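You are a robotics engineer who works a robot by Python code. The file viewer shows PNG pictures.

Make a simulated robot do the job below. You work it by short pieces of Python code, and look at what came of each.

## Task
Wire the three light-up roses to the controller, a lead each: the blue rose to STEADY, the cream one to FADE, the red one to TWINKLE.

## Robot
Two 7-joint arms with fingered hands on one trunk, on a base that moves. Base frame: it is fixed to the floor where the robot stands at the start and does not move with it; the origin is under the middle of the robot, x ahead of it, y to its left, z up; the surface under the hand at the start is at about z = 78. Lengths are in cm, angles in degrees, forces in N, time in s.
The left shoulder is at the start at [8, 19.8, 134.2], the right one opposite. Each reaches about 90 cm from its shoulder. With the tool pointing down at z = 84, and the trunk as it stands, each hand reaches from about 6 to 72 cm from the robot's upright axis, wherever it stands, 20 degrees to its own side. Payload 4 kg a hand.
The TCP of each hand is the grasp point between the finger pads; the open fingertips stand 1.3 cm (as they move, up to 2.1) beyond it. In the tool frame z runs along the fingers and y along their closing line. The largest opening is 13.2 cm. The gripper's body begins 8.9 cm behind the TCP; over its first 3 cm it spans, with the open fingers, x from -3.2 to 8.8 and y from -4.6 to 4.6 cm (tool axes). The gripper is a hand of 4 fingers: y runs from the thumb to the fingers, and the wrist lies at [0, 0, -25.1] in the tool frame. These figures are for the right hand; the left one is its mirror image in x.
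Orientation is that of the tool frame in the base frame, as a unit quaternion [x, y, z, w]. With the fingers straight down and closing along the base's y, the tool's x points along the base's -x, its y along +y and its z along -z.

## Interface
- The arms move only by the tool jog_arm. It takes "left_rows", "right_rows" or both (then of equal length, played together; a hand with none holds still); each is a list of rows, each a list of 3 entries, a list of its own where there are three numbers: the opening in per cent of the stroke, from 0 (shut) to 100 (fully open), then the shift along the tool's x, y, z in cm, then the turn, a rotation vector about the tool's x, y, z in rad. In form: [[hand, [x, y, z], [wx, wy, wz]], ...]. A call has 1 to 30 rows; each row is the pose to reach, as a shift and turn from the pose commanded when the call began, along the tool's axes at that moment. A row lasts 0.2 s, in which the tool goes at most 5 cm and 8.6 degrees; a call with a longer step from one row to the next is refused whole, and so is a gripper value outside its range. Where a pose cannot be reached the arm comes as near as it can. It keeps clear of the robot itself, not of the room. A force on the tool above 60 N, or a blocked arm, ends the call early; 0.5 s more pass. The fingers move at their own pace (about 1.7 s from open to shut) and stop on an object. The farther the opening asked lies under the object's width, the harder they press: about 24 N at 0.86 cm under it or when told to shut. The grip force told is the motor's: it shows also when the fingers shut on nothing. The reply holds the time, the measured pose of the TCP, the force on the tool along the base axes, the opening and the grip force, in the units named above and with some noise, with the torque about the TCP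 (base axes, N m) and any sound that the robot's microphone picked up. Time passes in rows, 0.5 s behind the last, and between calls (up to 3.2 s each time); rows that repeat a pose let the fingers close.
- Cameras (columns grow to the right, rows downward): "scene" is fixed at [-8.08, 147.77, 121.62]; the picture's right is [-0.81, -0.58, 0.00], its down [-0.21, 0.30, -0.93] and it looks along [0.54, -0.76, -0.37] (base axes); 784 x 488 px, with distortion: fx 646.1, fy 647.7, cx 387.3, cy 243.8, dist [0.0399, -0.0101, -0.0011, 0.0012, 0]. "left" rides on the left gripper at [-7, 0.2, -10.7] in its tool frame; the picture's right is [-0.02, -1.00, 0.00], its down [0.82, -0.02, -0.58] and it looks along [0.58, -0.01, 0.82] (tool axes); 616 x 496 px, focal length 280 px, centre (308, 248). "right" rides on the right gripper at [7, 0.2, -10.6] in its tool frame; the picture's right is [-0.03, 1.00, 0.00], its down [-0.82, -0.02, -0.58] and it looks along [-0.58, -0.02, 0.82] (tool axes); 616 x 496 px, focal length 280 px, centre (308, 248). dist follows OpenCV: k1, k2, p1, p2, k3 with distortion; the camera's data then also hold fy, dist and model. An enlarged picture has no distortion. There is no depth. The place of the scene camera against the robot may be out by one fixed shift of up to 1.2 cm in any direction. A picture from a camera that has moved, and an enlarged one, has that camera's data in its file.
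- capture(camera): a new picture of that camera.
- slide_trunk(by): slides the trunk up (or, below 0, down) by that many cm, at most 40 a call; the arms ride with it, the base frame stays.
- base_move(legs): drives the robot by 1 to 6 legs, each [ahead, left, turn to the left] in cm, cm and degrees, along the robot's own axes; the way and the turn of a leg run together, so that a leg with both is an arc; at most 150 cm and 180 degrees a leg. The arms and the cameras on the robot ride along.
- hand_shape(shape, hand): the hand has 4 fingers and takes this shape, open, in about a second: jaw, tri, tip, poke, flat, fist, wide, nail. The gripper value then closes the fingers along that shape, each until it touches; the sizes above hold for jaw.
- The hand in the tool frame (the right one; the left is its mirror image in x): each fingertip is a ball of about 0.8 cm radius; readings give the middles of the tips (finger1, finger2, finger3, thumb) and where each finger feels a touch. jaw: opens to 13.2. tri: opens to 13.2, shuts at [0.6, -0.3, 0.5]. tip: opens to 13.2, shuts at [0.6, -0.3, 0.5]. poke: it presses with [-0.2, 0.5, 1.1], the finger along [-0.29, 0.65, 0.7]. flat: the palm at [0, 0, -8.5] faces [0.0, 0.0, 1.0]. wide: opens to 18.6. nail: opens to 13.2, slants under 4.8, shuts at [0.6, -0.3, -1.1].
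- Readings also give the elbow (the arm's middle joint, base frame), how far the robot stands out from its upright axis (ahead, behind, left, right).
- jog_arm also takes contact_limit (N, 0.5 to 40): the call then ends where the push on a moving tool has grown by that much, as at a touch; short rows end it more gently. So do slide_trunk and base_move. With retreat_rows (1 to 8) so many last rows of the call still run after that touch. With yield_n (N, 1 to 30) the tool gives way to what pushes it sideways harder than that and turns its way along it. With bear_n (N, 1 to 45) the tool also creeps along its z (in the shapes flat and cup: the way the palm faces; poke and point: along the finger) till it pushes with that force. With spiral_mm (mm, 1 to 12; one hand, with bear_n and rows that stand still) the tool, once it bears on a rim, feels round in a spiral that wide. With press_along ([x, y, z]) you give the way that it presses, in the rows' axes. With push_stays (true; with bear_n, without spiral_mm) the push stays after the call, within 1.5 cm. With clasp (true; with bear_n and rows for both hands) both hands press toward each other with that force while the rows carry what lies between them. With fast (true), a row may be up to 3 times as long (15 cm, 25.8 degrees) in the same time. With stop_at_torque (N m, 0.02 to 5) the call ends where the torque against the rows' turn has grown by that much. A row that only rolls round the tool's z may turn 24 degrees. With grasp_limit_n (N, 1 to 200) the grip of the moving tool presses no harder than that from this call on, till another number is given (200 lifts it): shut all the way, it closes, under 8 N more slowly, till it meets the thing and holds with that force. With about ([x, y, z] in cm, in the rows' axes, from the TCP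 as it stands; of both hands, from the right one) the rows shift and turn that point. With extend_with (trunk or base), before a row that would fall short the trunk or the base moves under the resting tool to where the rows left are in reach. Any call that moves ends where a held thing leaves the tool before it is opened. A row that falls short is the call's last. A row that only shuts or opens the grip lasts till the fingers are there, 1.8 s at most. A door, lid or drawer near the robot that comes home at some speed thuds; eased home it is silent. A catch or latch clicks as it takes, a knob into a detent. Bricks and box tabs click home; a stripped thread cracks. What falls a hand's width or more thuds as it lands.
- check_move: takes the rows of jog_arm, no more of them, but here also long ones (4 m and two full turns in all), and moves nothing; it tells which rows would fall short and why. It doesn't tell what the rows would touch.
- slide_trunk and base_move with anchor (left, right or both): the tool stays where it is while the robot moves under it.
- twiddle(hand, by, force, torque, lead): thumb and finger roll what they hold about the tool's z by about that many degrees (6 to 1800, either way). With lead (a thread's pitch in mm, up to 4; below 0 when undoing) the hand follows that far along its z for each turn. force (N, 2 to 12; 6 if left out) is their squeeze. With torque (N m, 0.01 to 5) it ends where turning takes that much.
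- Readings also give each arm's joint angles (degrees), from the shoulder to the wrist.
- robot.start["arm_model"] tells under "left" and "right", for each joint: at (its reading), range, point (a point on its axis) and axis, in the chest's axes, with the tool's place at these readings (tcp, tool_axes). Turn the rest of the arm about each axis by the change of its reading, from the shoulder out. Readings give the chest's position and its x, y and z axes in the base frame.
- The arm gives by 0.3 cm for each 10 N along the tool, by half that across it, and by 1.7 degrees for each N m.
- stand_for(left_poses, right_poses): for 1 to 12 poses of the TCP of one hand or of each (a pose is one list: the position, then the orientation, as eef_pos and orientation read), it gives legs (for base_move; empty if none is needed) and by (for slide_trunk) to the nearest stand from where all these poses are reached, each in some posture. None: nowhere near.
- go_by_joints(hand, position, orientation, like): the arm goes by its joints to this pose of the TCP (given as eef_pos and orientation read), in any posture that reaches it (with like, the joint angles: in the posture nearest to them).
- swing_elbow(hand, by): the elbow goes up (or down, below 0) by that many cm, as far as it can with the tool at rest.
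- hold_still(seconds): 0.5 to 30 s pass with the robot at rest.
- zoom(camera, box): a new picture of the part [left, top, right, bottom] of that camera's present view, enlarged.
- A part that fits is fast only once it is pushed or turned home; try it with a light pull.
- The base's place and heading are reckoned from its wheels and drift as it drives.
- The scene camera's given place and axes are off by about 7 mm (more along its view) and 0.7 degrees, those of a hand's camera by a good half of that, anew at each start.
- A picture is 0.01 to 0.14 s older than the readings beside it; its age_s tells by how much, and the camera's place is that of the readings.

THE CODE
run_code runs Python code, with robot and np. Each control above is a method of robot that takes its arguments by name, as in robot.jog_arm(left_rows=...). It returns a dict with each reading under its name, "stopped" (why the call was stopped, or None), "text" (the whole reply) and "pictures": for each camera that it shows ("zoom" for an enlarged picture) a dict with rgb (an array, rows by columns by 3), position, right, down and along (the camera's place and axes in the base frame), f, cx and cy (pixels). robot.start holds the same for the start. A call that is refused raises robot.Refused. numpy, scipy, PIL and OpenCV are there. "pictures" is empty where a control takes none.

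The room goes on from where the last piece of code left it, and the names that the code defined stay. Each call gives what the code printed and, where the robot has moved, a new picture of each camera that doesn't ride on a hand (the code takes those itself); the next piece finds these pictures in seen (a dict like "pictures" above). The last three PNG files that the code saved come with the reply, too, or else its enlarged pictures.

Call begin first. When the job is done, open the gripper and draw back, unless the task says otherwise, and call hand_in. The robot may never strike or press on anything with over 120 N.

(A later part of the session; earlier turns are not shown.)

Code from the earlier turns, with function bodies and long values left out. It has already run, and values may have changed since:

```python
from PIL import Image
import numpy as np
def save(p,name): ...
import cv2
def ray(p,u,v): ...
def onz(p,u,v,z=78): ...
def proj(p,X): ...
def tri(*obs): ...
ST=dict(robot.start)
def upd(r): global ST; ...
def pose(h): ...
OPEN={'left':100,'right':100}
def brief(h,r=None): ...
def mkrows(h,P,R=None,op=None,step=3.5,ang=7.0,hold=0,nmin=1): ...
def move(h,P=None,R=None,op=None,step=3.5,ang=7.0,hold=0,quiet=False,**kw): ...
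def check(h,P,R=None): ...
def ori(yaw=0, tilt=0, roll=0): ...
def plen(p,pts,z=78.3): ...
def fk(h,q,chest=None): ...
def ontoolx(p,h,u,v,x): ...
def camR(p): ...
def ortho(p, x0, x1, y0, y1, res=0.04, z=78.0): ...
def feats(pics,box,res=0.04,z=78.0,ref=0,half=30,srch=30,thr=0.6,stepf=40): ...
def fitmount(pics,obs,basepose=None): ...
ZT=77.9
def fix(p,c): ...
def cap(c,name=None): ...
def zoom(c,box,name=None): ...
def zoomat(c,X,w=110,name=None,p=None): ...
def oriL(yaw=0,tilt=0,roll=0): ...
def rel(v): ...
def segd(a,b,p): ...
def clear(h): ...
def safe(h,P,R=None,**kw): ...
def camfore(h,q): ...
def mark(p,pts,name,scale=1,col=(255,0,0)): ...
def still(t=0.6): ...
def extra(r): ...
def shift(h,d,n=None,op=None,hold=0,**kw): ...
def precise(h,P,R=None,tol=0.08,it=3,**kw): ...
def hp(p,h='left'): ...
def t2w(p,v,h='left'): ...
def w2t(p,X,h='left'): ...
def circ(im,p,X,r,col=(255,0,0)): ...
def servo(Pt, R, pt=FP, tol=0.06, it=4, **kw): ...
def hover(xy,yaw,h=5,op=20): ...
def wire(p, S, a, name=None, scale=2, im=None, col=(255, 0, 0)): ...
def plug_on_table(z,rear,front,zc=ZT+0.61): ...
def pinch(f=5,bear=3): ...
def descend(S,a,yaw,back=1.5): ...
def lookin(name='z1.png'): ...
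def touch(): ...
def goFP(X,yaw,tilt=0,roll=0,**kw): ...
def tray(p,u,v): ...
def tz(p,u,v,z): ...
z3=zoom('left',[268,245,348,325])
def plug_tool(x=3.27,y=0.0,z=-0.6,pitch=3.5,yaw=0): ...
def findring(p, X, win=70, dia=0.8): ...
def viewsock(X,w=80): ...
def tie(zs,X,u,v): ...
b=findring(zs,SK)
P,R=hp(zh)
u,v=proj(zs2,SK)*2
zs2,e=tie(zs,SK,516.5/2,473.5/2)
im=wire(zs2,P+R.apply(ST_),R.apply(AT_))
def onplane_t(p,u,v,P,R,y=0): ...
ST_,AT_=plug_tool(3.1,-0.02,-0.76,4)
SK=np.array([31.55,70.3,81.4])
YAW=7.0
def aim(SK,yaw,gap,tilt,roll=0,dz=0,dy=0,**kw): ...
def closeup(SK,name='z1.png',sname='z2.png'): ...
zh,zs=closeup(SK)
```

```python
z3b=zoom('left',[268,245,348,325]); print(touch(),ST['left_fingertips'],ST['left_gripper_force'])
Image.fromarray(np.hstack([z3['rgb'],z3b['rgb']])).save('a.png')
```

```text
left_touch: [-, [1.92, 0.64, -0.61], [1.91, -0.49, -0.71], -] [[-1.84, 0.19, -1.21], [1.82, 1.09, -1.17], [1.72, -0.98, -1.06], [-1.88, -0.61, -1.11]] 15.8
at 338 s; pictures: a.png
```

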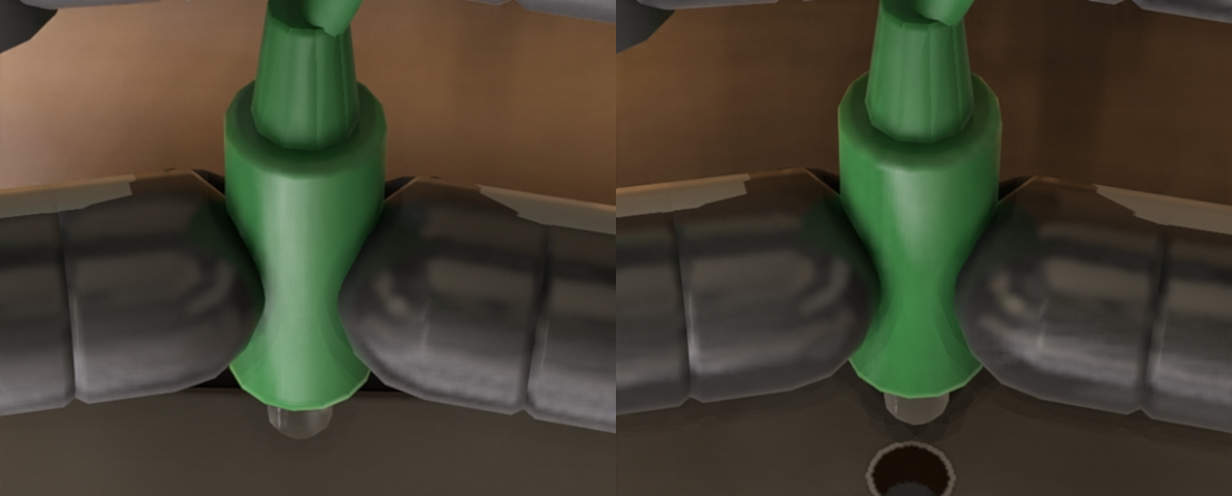

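```python
ST_,AT_=plug_tool(2.95,-0.02,-0.72,4.5)
def nvec(): return np.array([np.cos(np.radians(YAW)),np.sin(np.radians(YAW)),0])
def onface(p,u,v,SK):
    o,d=ray(p,u,v); n=nvec(); return o+d*((SK-o)@n)/(d@n)
def tippos(c=None):
    c=c or cap('left'); T=t2w(c,ST_+0.95*AT_)-SK; n=nvec(); return np.array([T@n,T@np.array([-n[1],n[0],0]),T[2]])
SK=onface(zh,290,317,SK); print(SK)
aim(SK,YAW,0.25,4,contact_limit=3,tol=0.05)
F0=still()
for i in range(4):
    r=shift('left',nvec()*0.15,n=1); F=still(0.5)-F0; print(tippos(),F)
    if F@nvec()<-2: break
zh,zs=closeup(SK)
```

```text
[31.54 70.35 81.51]
servo err [ 0.01  0.02 -0.01] ang 0.3 F [-0.2, 0.5, -0.3]
[-0.14  0.03 -0.06] [-0.1 -1.1 -0.8]
[-0.07 -0.05 -0.06] [-1.1 -2.2  1.4]
[-0.03 -0.05 -0.08] [-2.  -1.   2.2]
at 343 s; pictures: scene, z1.png, z2.png
```

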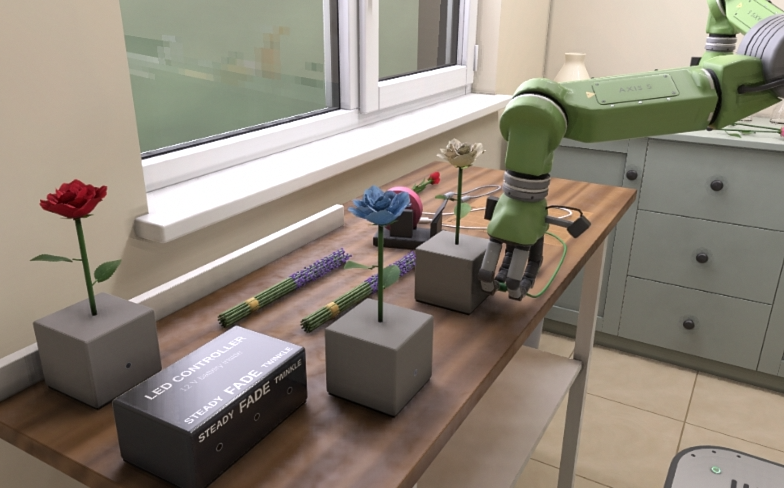

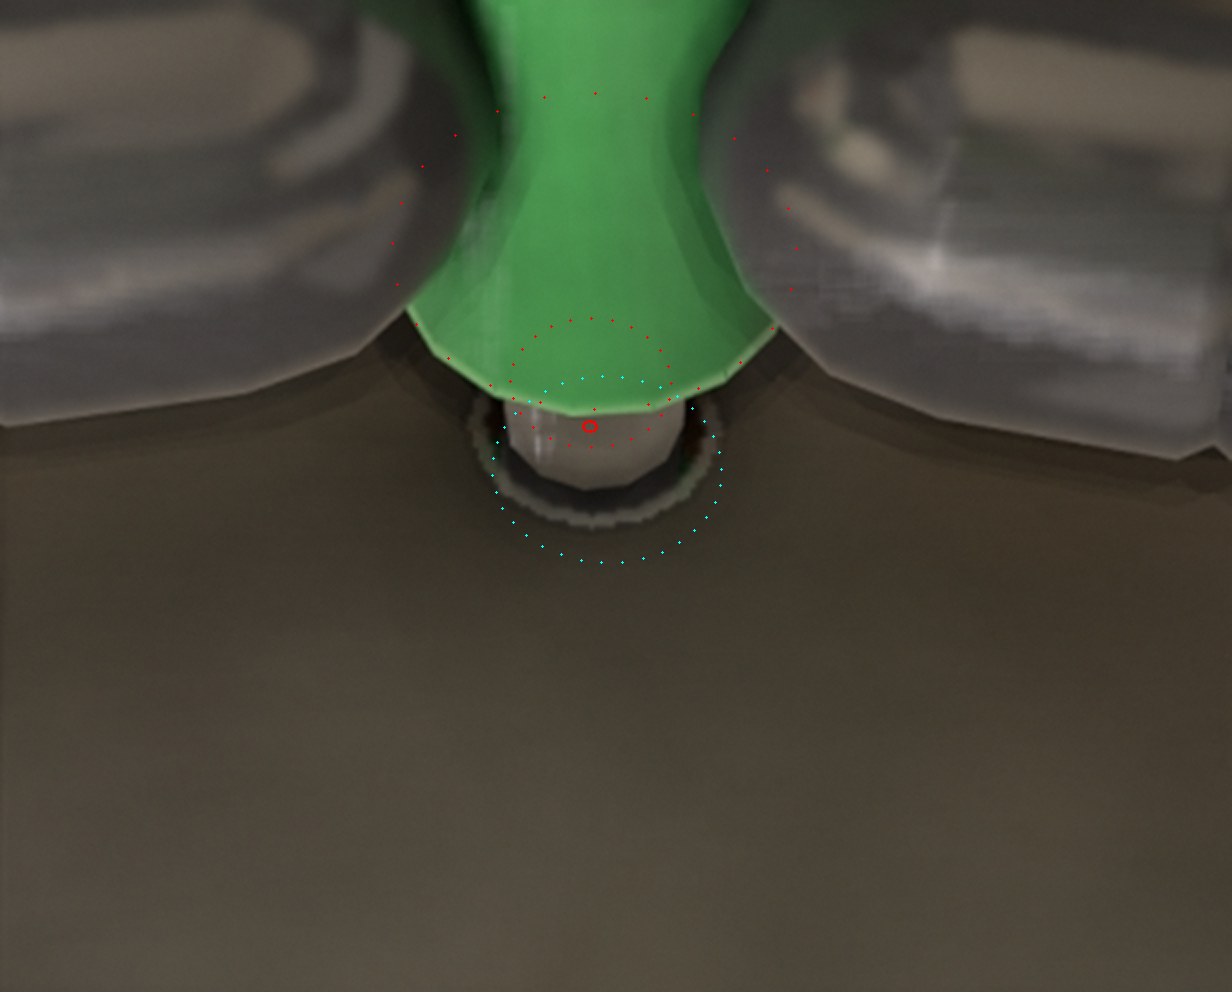

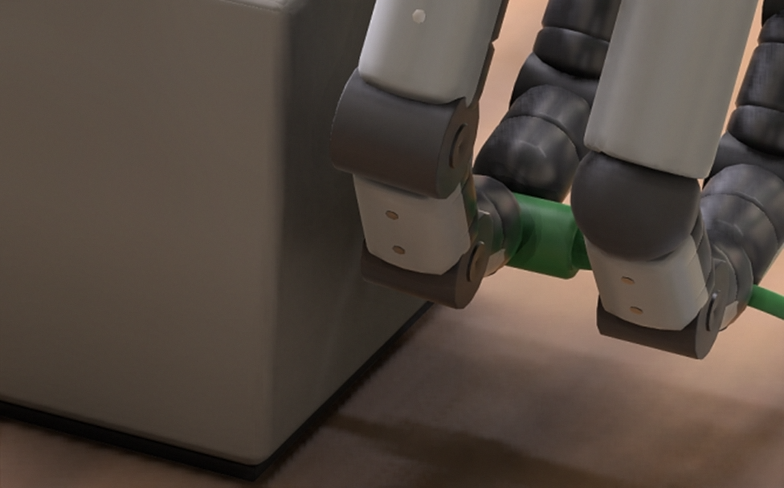

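```python
def press(f,n=10,**kw):
    ax=pose('left')[1].inv().apply(nvec())
    r=upd(robot.jog_arm(left_rows=[[OPEN['left'],[0,0,0],[0,0,0]]]*n,bear_n=f,press_along=[float(x) for x in ax],**kw))
    print('press',f,'tip',tippos(),'stop',r['stopped']); extra(r); print(touch()); return r
press(5)
zh,zs=closeup(SK)
```

```text
press 5 tip [ 0.27 -0.01 -0.03] stop None
['t: 345.4', 'left_mean force: [-3.5, -0.73, 1.14]', 'left_touch: [-, [1.87, 0.54, -0.76], [1.93, -0.56, -0.74], -]', "left joints allow a turn about the tool's z of: [80.0, -270.0]", 'stops so far: 4']
left_touch: [-, [1.87, 0.54, -0.76], [1.93, -0.56, -0.74], -]
at 346 s; pictures: scene, z1.png, z2.png
```

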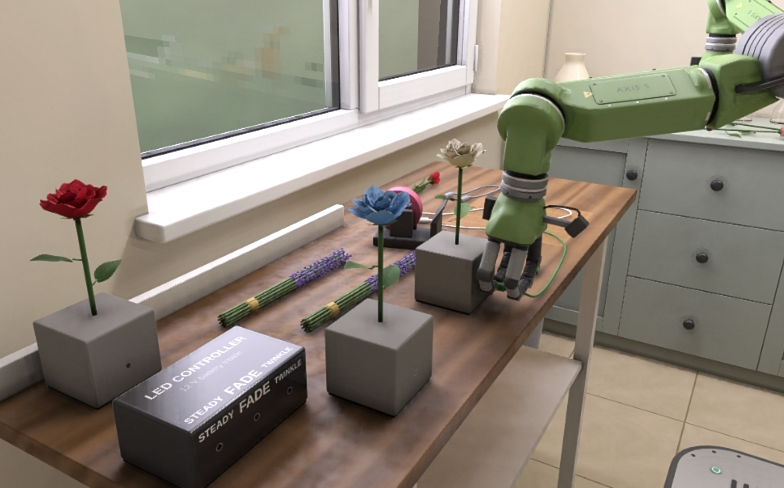

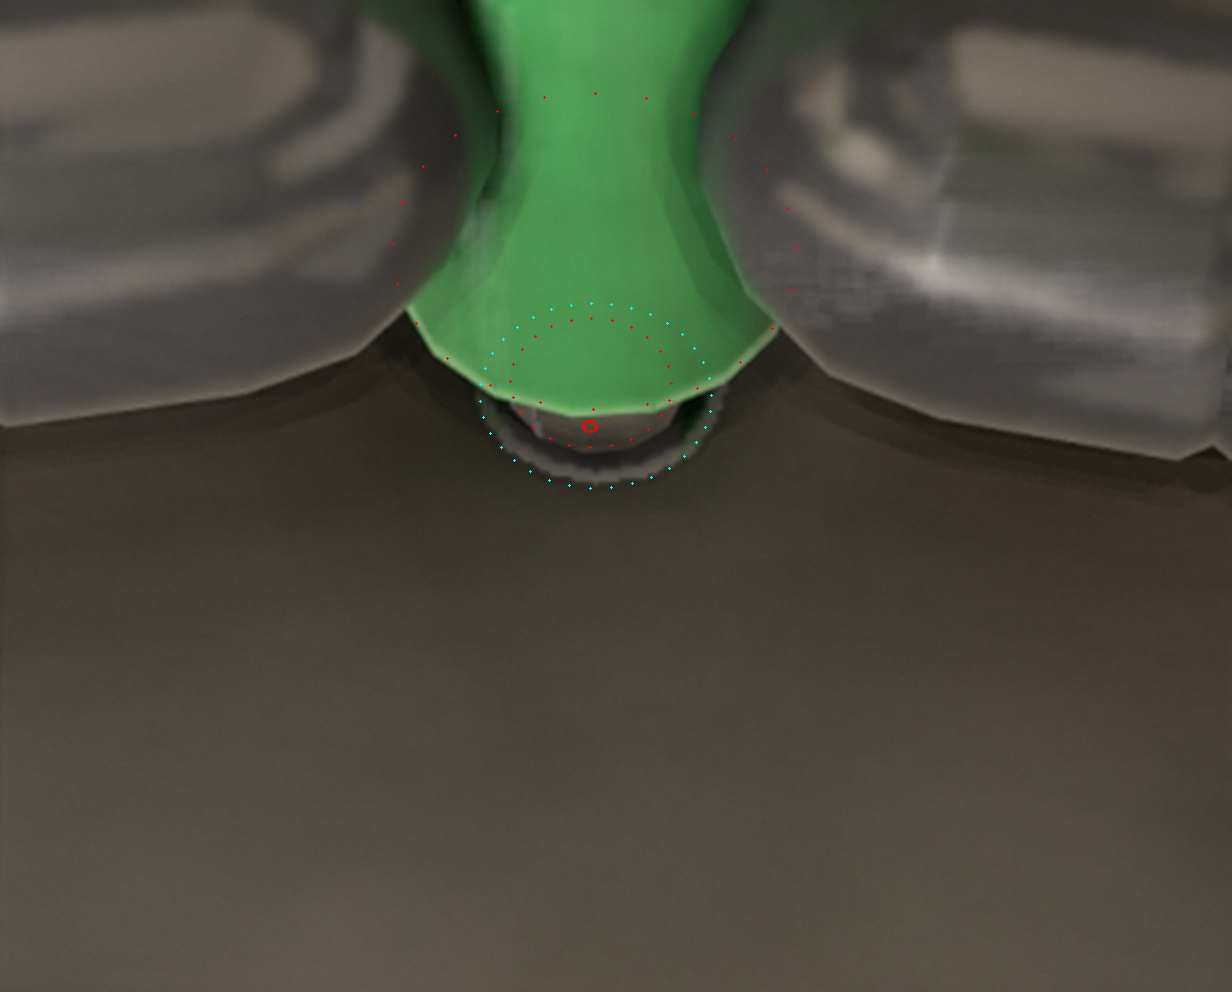

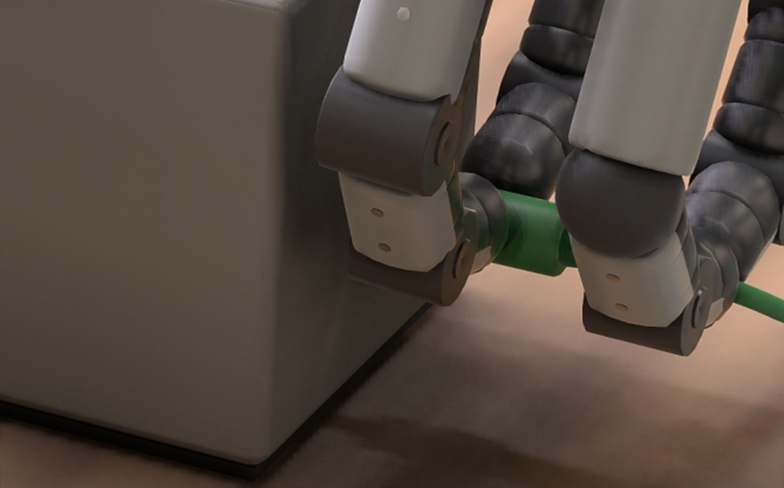

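```python
press(7,15); press(7,10)
zh,zs=closeup(SK)
```

```text
press 7 tip [ 0.45 -0.05 -0.11] stop None
['t: 349.3', 'left_mean force: [-6.49, -0.05, 0.91]', 'left_touch: [-, [1.95, 0.61, -0.71], [1.96, -0.55, -0.73], -]', "left joints allow a turn about the tool's z of: [80.0, -270.0]", 'stops so far: 4']
left_touch: [-, [1.95, 0.61, -0.71], [1.96, -0.55, -0.73], -]
press 7 tip [ 0.46 -0.06 -0.1 ] stop None
['t: 351.4', 'left_mean force: [-7.33, -0.18, 0.96]', 'left_touch: [-, [1.84, 0.61, -0.79], [1.87, -0.57, -0.73], -]', "left joints allow a turn about the tool's z of: [80.0, -270.0]", 'stops so far: 4']
left_touch: [-, [1.84, 0.61, -0.79], [1.87, -0.57, -0.73], -]
at 352 s; pictures: scene, z1.png, z2.png
```

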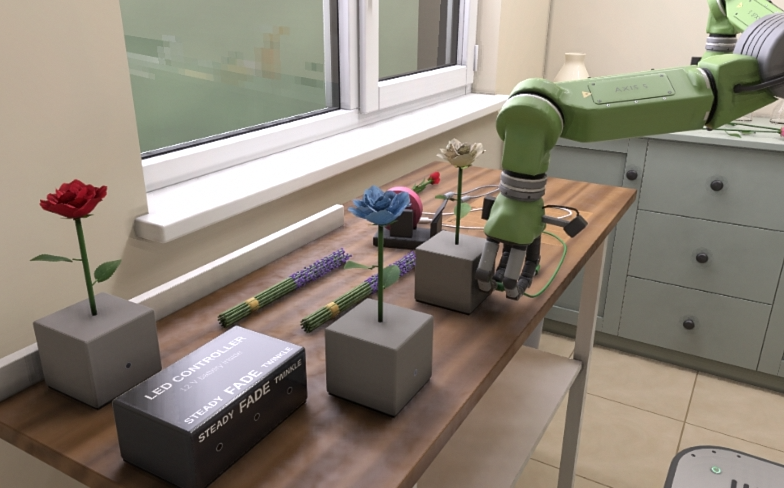

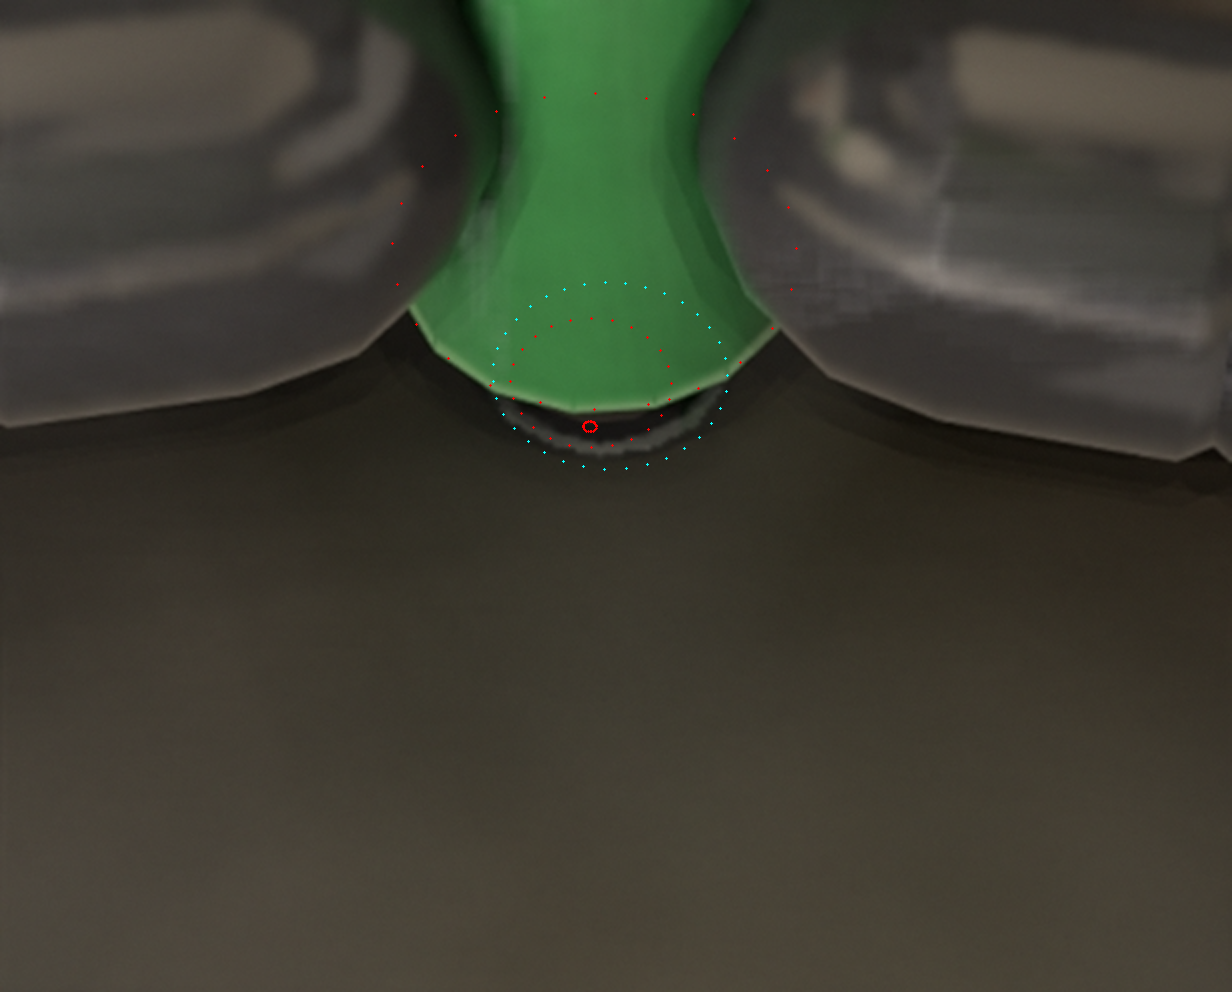

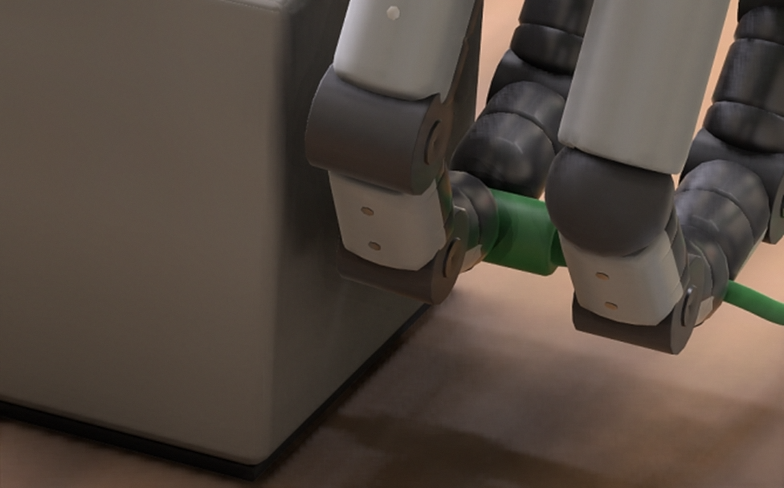

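```python
press(10,12)
zh,zs=closeup(SK)
```

```text
press 10 tip [ 0.78 -0.05 -0.11] stop None
['t: 354.6', 'left_mean force: [-8.37, -1.04, 0.95]', 'left_touch: [-, [2.04, 0.64, -0.73], [1.88, -0.45, -0.8], -]', "left joints allow a turn about the tool's z of: [80.0, -270.0]", 'stops so far: 4']
left_touch: [-, [2.04, 0.64, -0.73], [1.88, -0.45, -0.8], -]
at 355 s; pictures: scene, z1.png, z2.png
```

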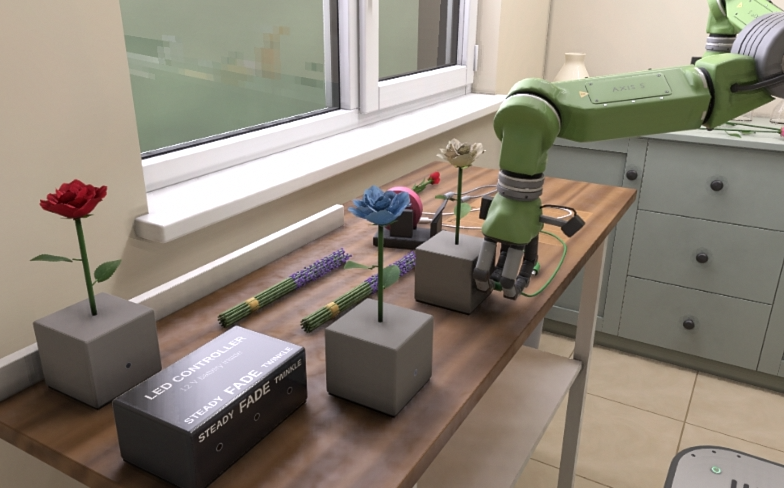

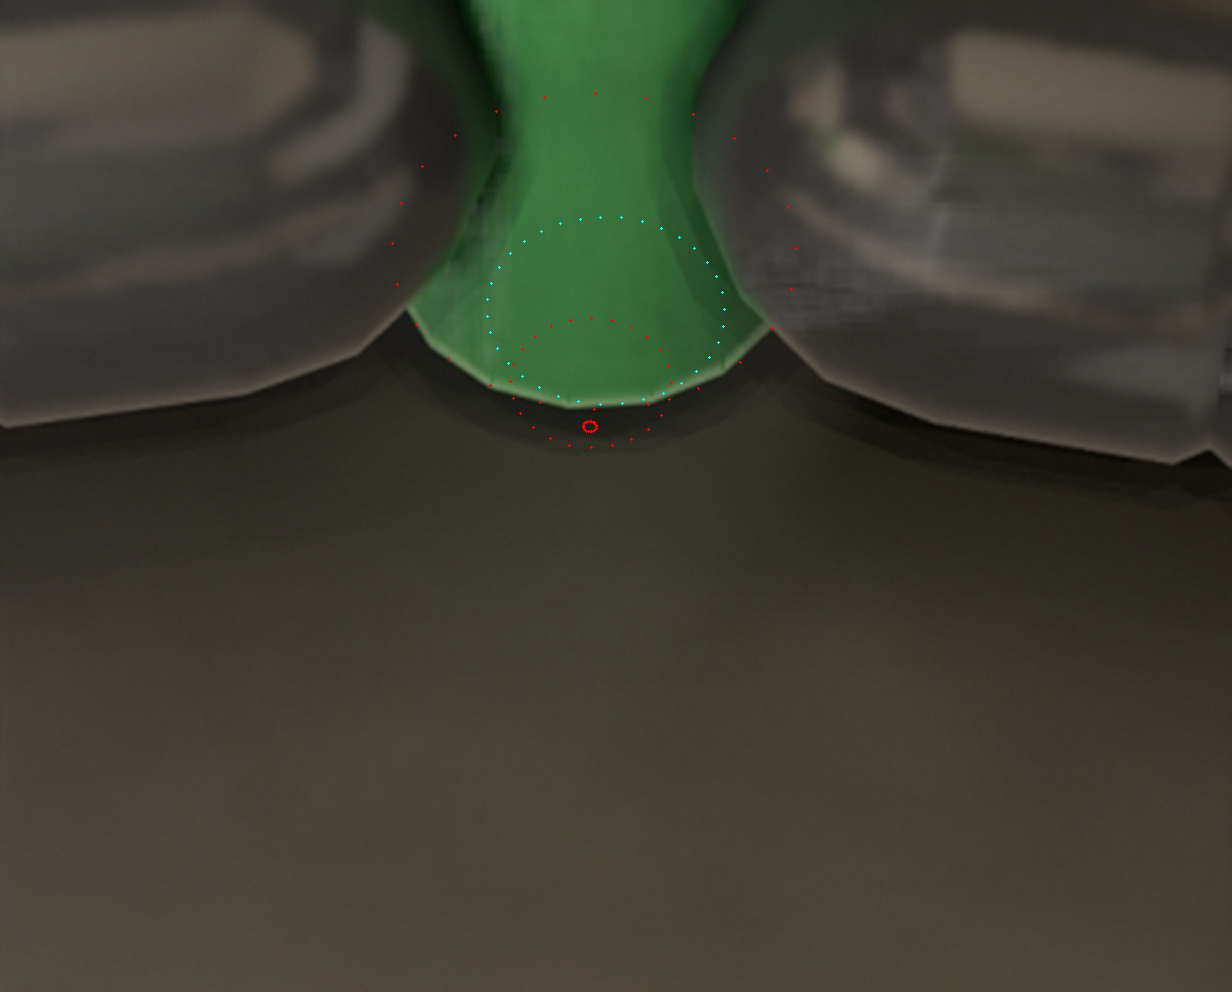

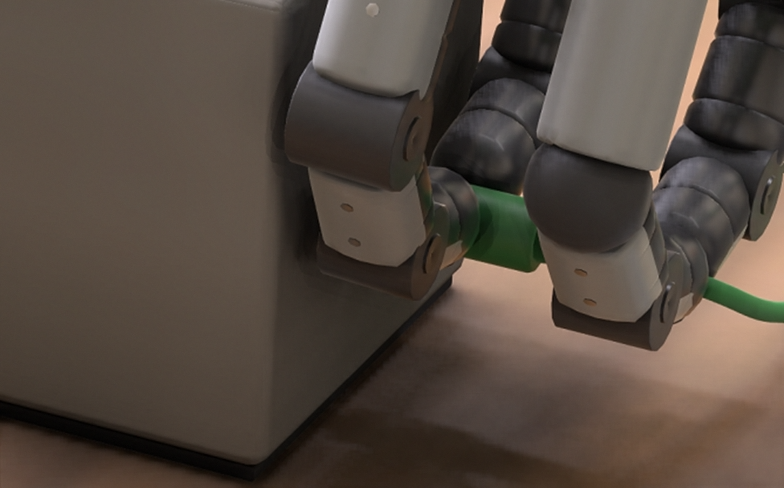

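```python
press(10,12); press(11,8)
zh,zs=closeup(SK)
```

```text
press 10 tip [ 0.96 -0.08 -0.22] stop None
['t: 357.9', 'left_mean force: [-9.05, -0.77, 1.73]', 'left_touch: [-, [2.0, 0.53, -0.64], [1.92, -0.49, -0.77], -]', "left joints allow a turn about the tool's z of: [80.0, -270.0]", 'heard: snap', 'stops so far: 4']
left_touch: [-, [2.0, 0.53, -0.64], [1.92, -0.49, -0.77], -]
press 11 tip [ 0.97 -0.08 -0.22] stop None
['t: 359.6', 'left_mean force: [-11.08, -0.35, 2.28]', 'left_touch: [-, [2.01, 0.57, -0.7], [1.92, -0.44, -0.87], -]', "left joints allow a turn about the tool's z of: [80.0, -270.0]", 'stops so far: 4']
left_touch: [-, [2.01, 0.57, -0.7], [1.92, -0.44, -0.87], -]
at 360 s; pictures: scene, z1.png, z2.png
```

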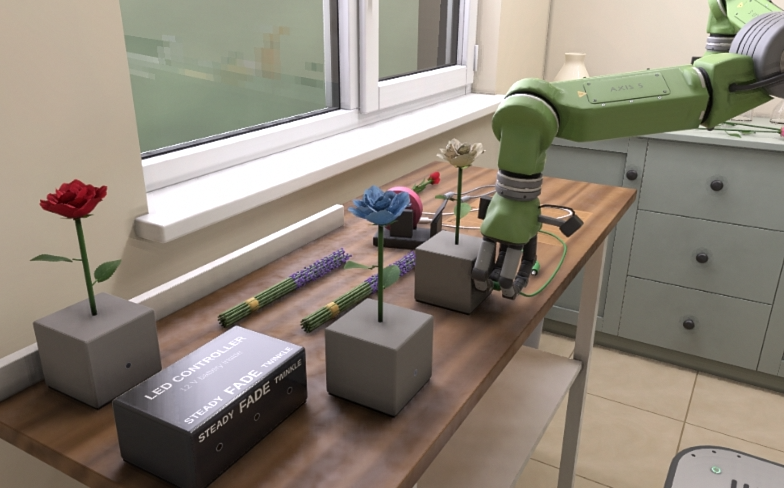

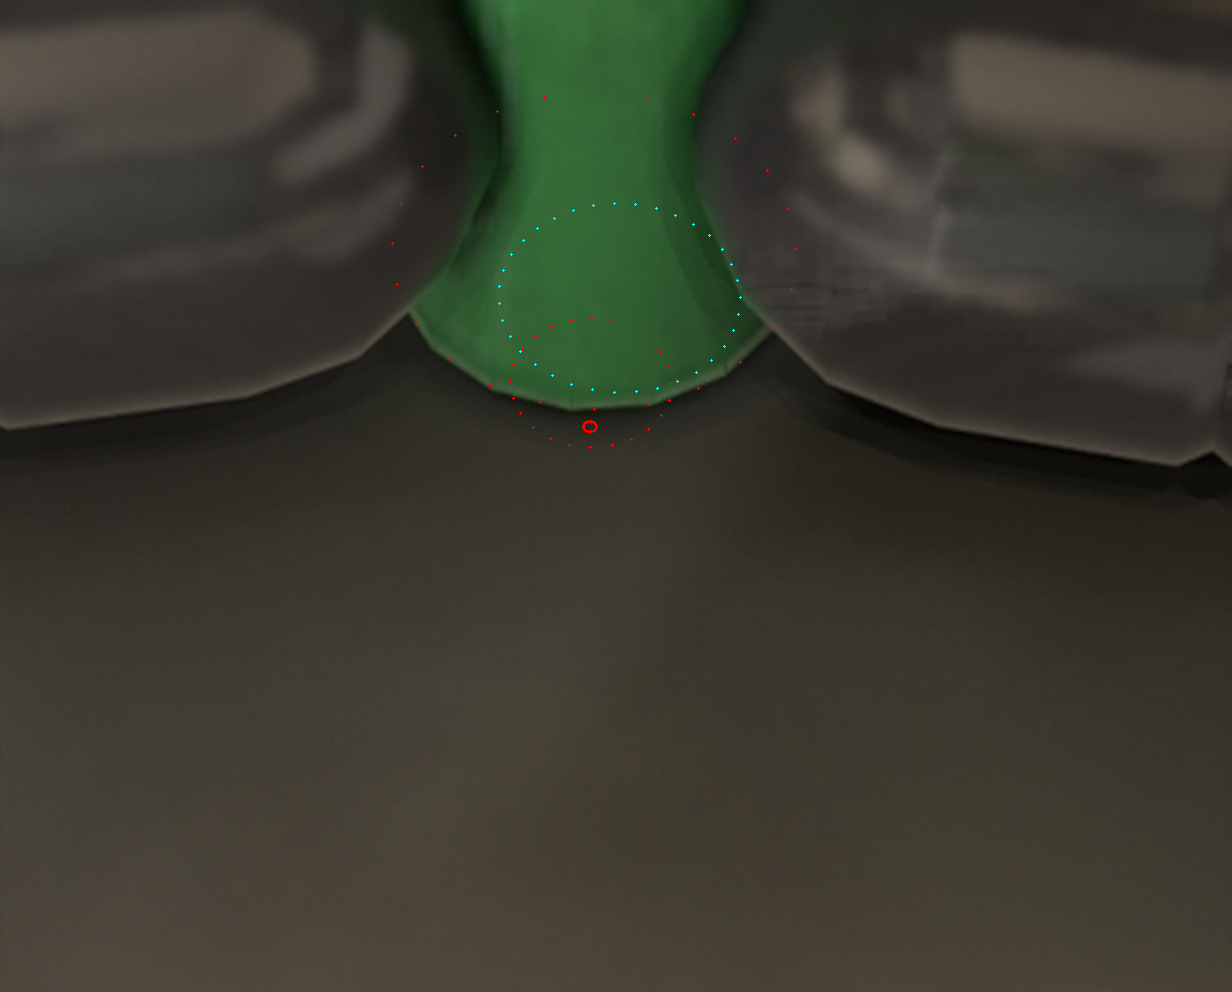

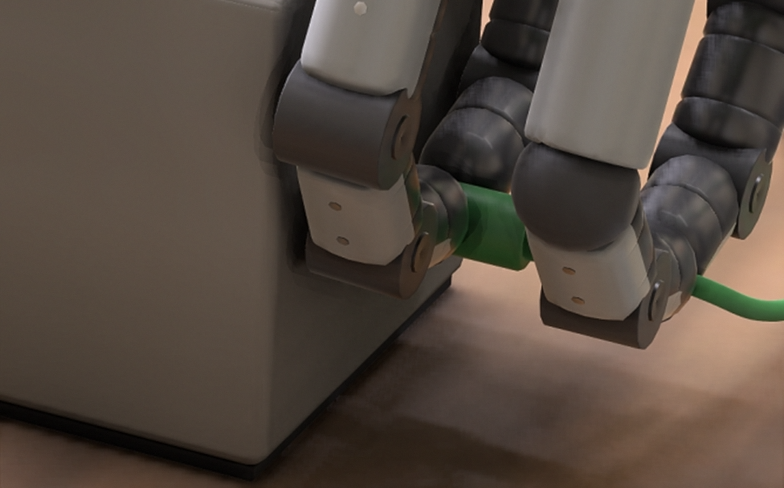

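```python
def tug():
    for i in range(8):
        shift('left',-nvec()*0.1,n=1); r=upd(robot.hold_still(seconds=0.6)); F=np.array(r.get('left_mean force',r['left_wrist_force'])); print('  pull %.1f'%(F@nvec()),F,tippos(),'heard' in r['text'])
        if F@nvec()>1.5: break
def release(op=18,up=5):
    r=shift('left',[0,0,0],op=op,hold=4,grasp_limit_n=200); print(ST['left_width'],touch())
    shift('left',-nvec()*0.4,n=1)
    shift('left',np.array([0,0,up])-nvec()*0.5,n=5,contact_limit=4)
tug(); release()
zoomat('scene',SK+[-2,0,0],90,'z2.png'); cap('left','l.png');
```

```text
pull -9.1 [-9.03 -0.84  2.32] [ 0.97 -0.07 -0.21] False
  pull -7.3 [-7.37  0.    1.08] [ 0.97 -0.08 -0.21] False
  pull -4.9 [-4.9  -0.39  0.64] [ 0.97 -0.07 -0.21] False
  pull -2.7 [-2.77  0.09 -0.01] [ 0.97 -0.07 -0.2 ] False
  pull -2.8 [-2.89  0.35  0.07] [ 0.97 -0.08 -0.2 ] False
  pull 0.0 [ 0.08 -0.62 -1.16] [ 0.96 -0.07 -0.17] False
  pull 2.3 [ 2.32  0.02 -0.98] [1.   0.01 0.07] False
2.48 no touch
at 371 s; pictures: scene, z2.png, l.png
```

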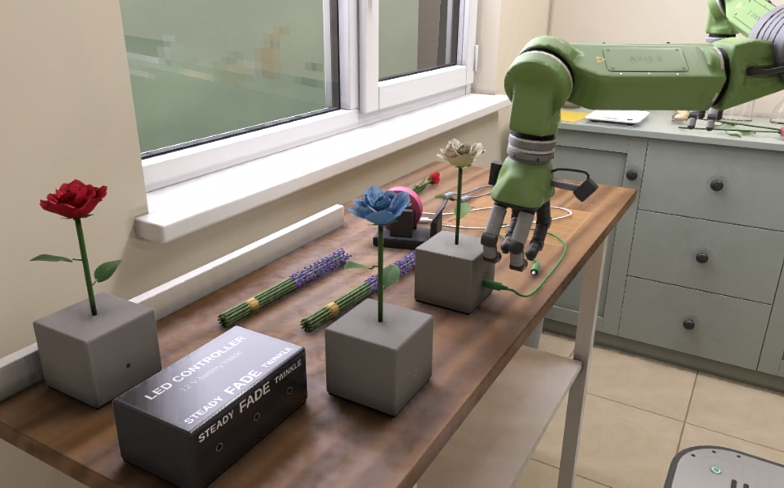

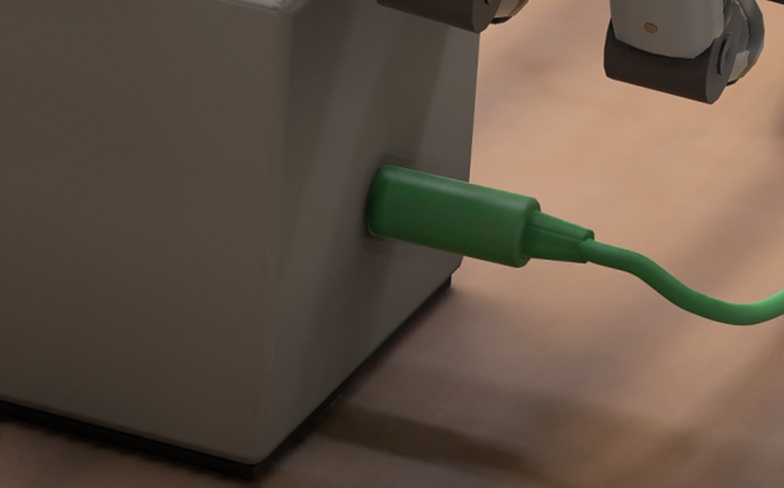

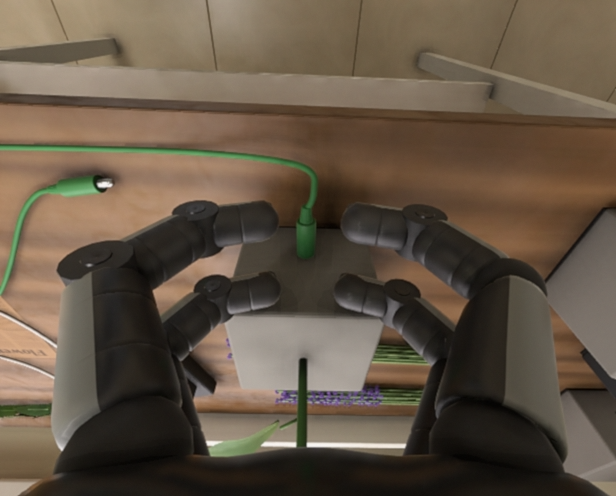

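```python
goFP([26,58,89],7,4) and goFP([36,44,94],7,0) and goFP([43,40,96],7,-10)
shift('left',[0,0,0],op=100,hold=3); still()
c=cap('left','l.png'); im,_,_=ortho(c,22,72,5,72,0.06,78.2)
def grid(im,x1,y1,res,name,step=10):
    im=im.copy()
    for x in range(int(x1)//step*step,int(x1-im.shape[0]*res),-step):
        i=int((x1-x)/res); cv2.line(im,(0,i),(im.shape[1],i),(0,0,0),1); cv2.putText(im,str(x),(2,i-3),0,0.5,(0,0,255),2)
    for y in range(int(y1)//step*step,int(y1-im.shape[1]*res),-step):
        j=int((y1-y)/res); cv2.line(im,(j,0),(j,im.shape[0]),(0,0,0),1); cv2.putText(im,str(y),(j+2,14),0,0.5,(0,0,255),2)
    Image.fromarray(im).save(name)
grid(im,72,72,0.06,'top.png')
```

```text
at 381 s; pictures: scene, l.png, top.png
```

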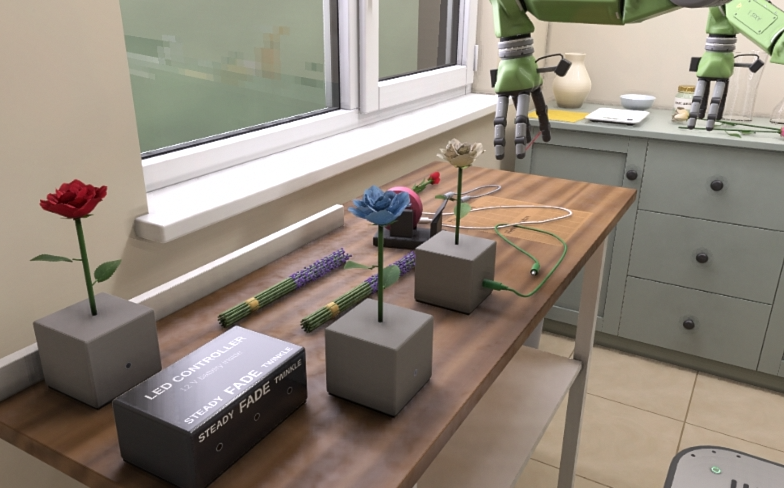

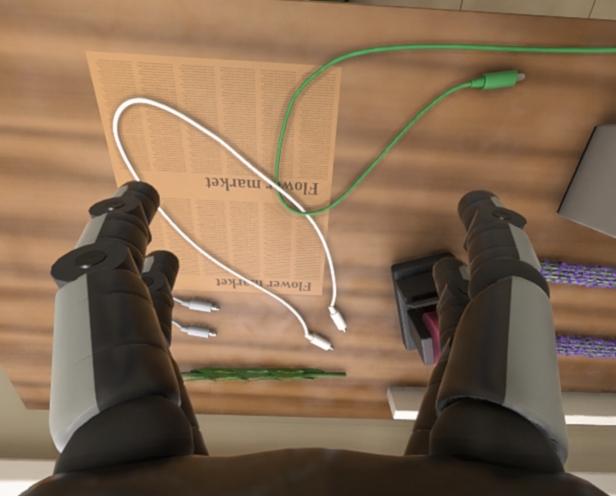

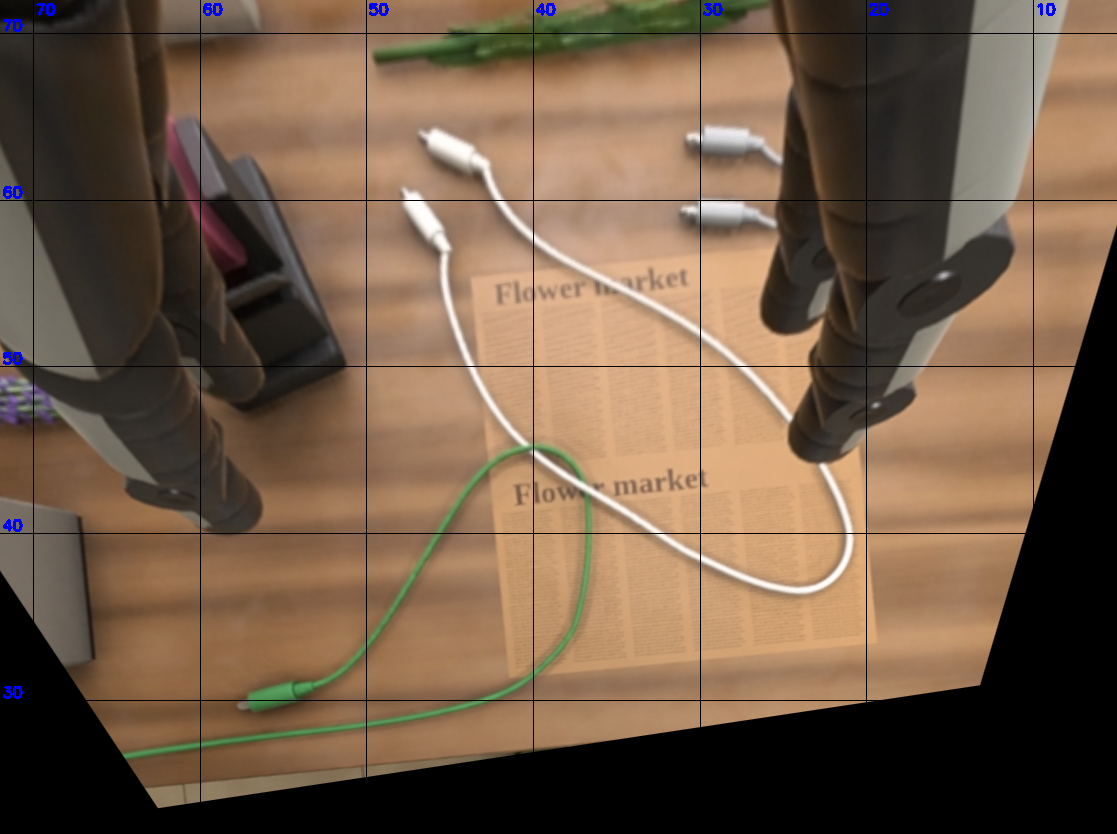

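```python
upd(robot.hand_shape(shape='jaw',hand='left')); OPEN['left']=100; FP=np.array([0,0,0.5])
goFP([39.3,31,84],62,op=18,hold=2); still()
c=cap('left','l.png'); z=zoomat('left',[39.3,31,78],160,None,c); mark(z,[[39.3,31,78.1],t2w(z,[1.8,0,0.5])*[1,1,0]+[0,0,78.1],t2w(z,[-1.8,0,0.5])*[1,1,0]+[0,0,78.1]],'z1.png');
```

```text
at 385 s; pictures: scene, l.png, z1.png
```

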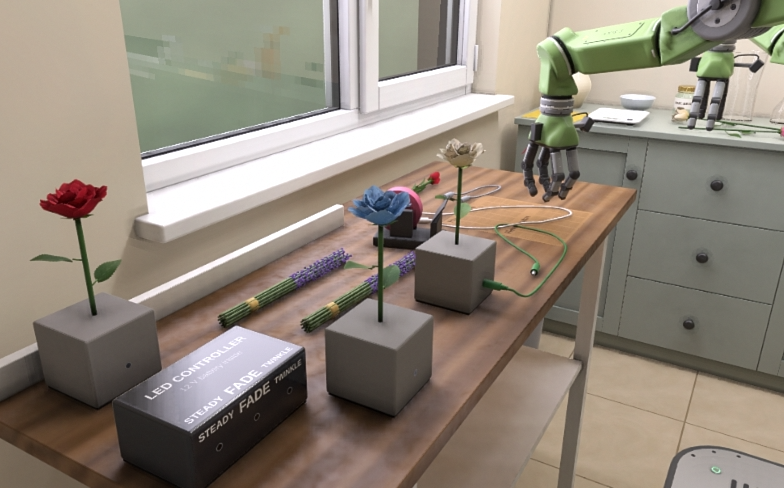

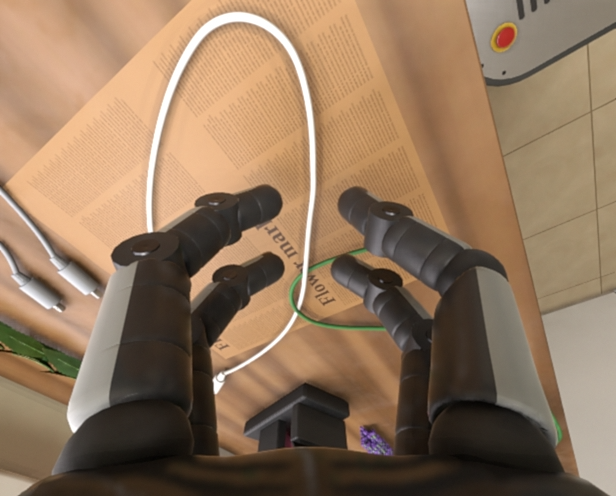

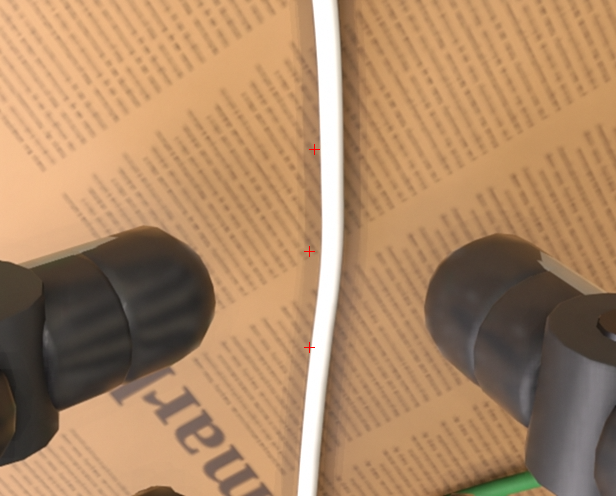

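```python
def cordgrab(Q,yaw,f=10):
    R=oriL(yaw,0)
    servo([Q[0],Q[1],ZT+1.05+0.5],R,pt=FP,tol=0.12,it=2,contact_limit=4)
    r=upd(robot.jog_arm(left_rows=[[OPEN['left'],[0,0,0],[0,0,0]]]*8,bear_n=2.5))
    r=upd(robot.jog_arm(left_rows=[[0,[0,0,0],[0,0,0]]]*6,bear_n=2.5,grasp_limit_n=f)); OPEN['left']=0
    print(touch(),ST['left_gripper_force'])
Q=(onz(z,332,150,78.15)+onz(z,319,348,78.15))/2; print(Q)
cordgrab(Q,62)
shift('left',[0,0,4],n=5); still(); print(touch()); zoom('left',[200,150,416,324],'z1.png')
shift('left',[0.5,-3,8],n=8); still(); print(touch())
zoom('scene',[400,130,640,310],'z2.png');
```

```text
[39.08 31.15 78.15]
servo err [-0.11  0.03  0.  ] ang 0.1 F [-0.2, -0.4, -0.2]
no touch 9.5
no touch
no touch
at 395 s; pictures: scene, z1.png, z2.png
```

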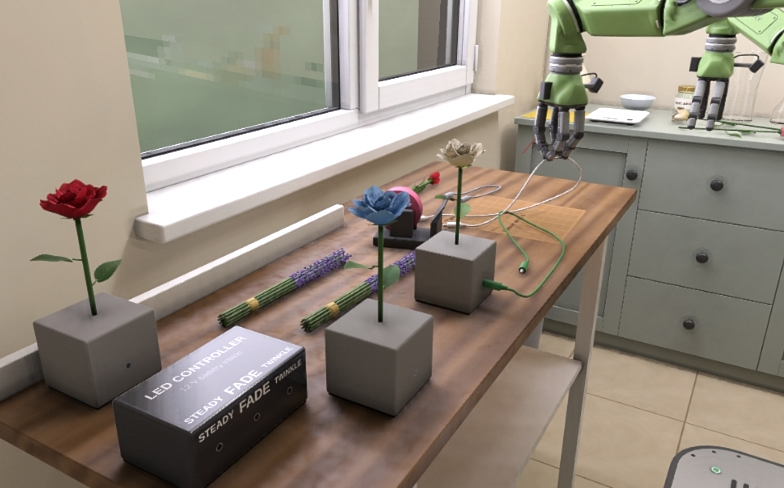

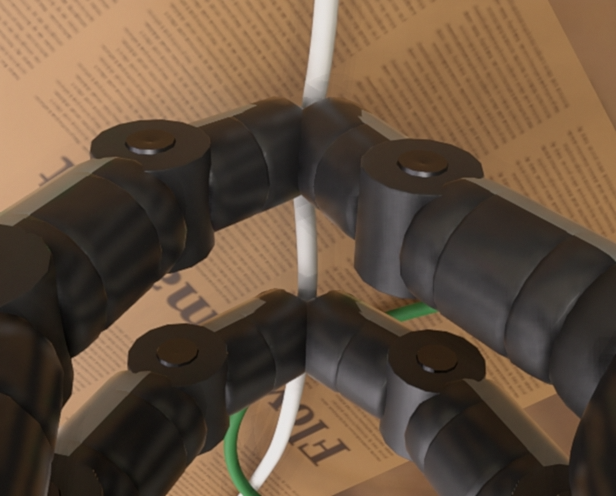

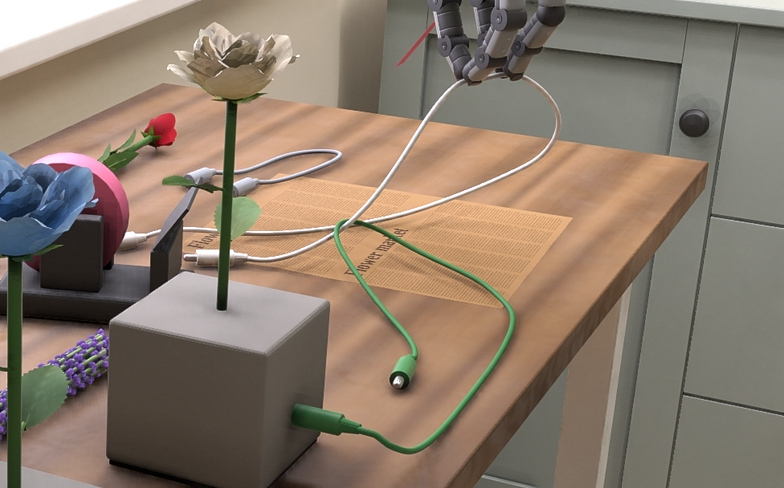

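```python
goFP([42,26,99],62,step=1.0); still(); a_=zoom('scene',[400,80,660,310])['rgb']
goFP([44,25,107],62,step=1.0); still(1.5); zoom('scene',[400,60,660,310],'z2.png'); Image.fromarray(a_).save('z1.png'); brief('left')
```

```text
left p [ 43.94  24.95 107.45] z [-0.  0. -1.] x [0.47 0.88 0.  ] F [0.0, -0.2, 0.6] w 0.0 g 10.0 stop None
at 402 s; pictures: scene, z2.png, z1.png
```

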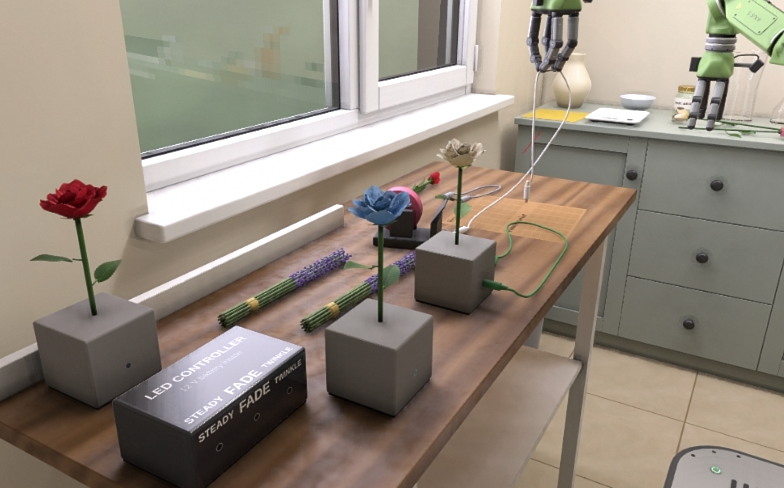

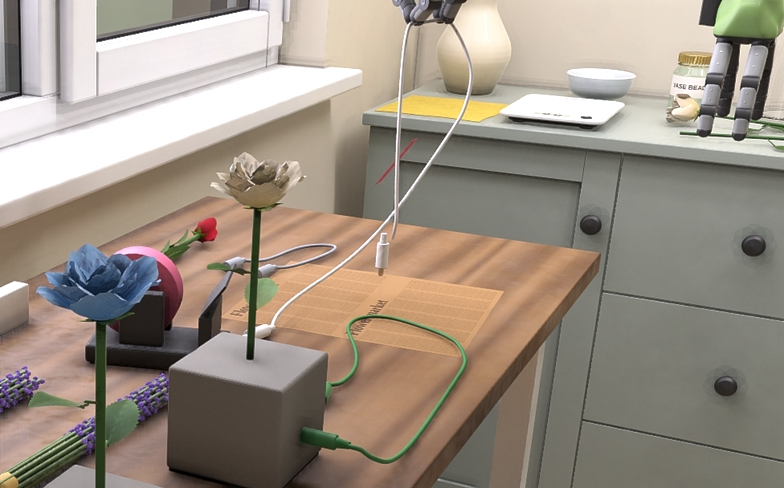

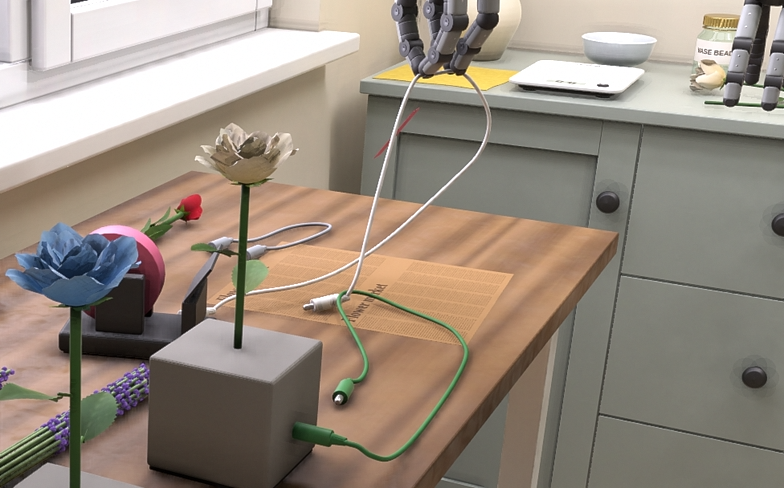

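```python
goFP([45,22,104],70,step=1.0)
goFP([46,14,94],80,step=1.0) and goFP([46,7,81],90,step=1.0)
shift('left',[0,0,0],op=25,hold=3,grasp_limit_n=200); shift('left',[0,0,6],n=4)
FP=np.array([1.8,0,0.5])
goFP([45,30,96],7,-10,op=100); still()
c=cap('left','l.png'); im,_,_=ortho(c,22,72,-5,62,0.06,78.2); grid(im,72,62,0.06,'top.png')
```

```text
NO: left hand would fall short: row 1, 2, 3, 4, 5, 6 (row 1: the arm is stretched; short by 1.1 cm and 1.0 degrees; no clear posture reaches the last pose from here; it does with the base 7.1 cm ahead and -7.1 to the left and the trunk moved by -15.0; with extend_with the robot looks for a place from which the rows are in reach)
at 417 s; pictures: scene, l.png, top.png
```

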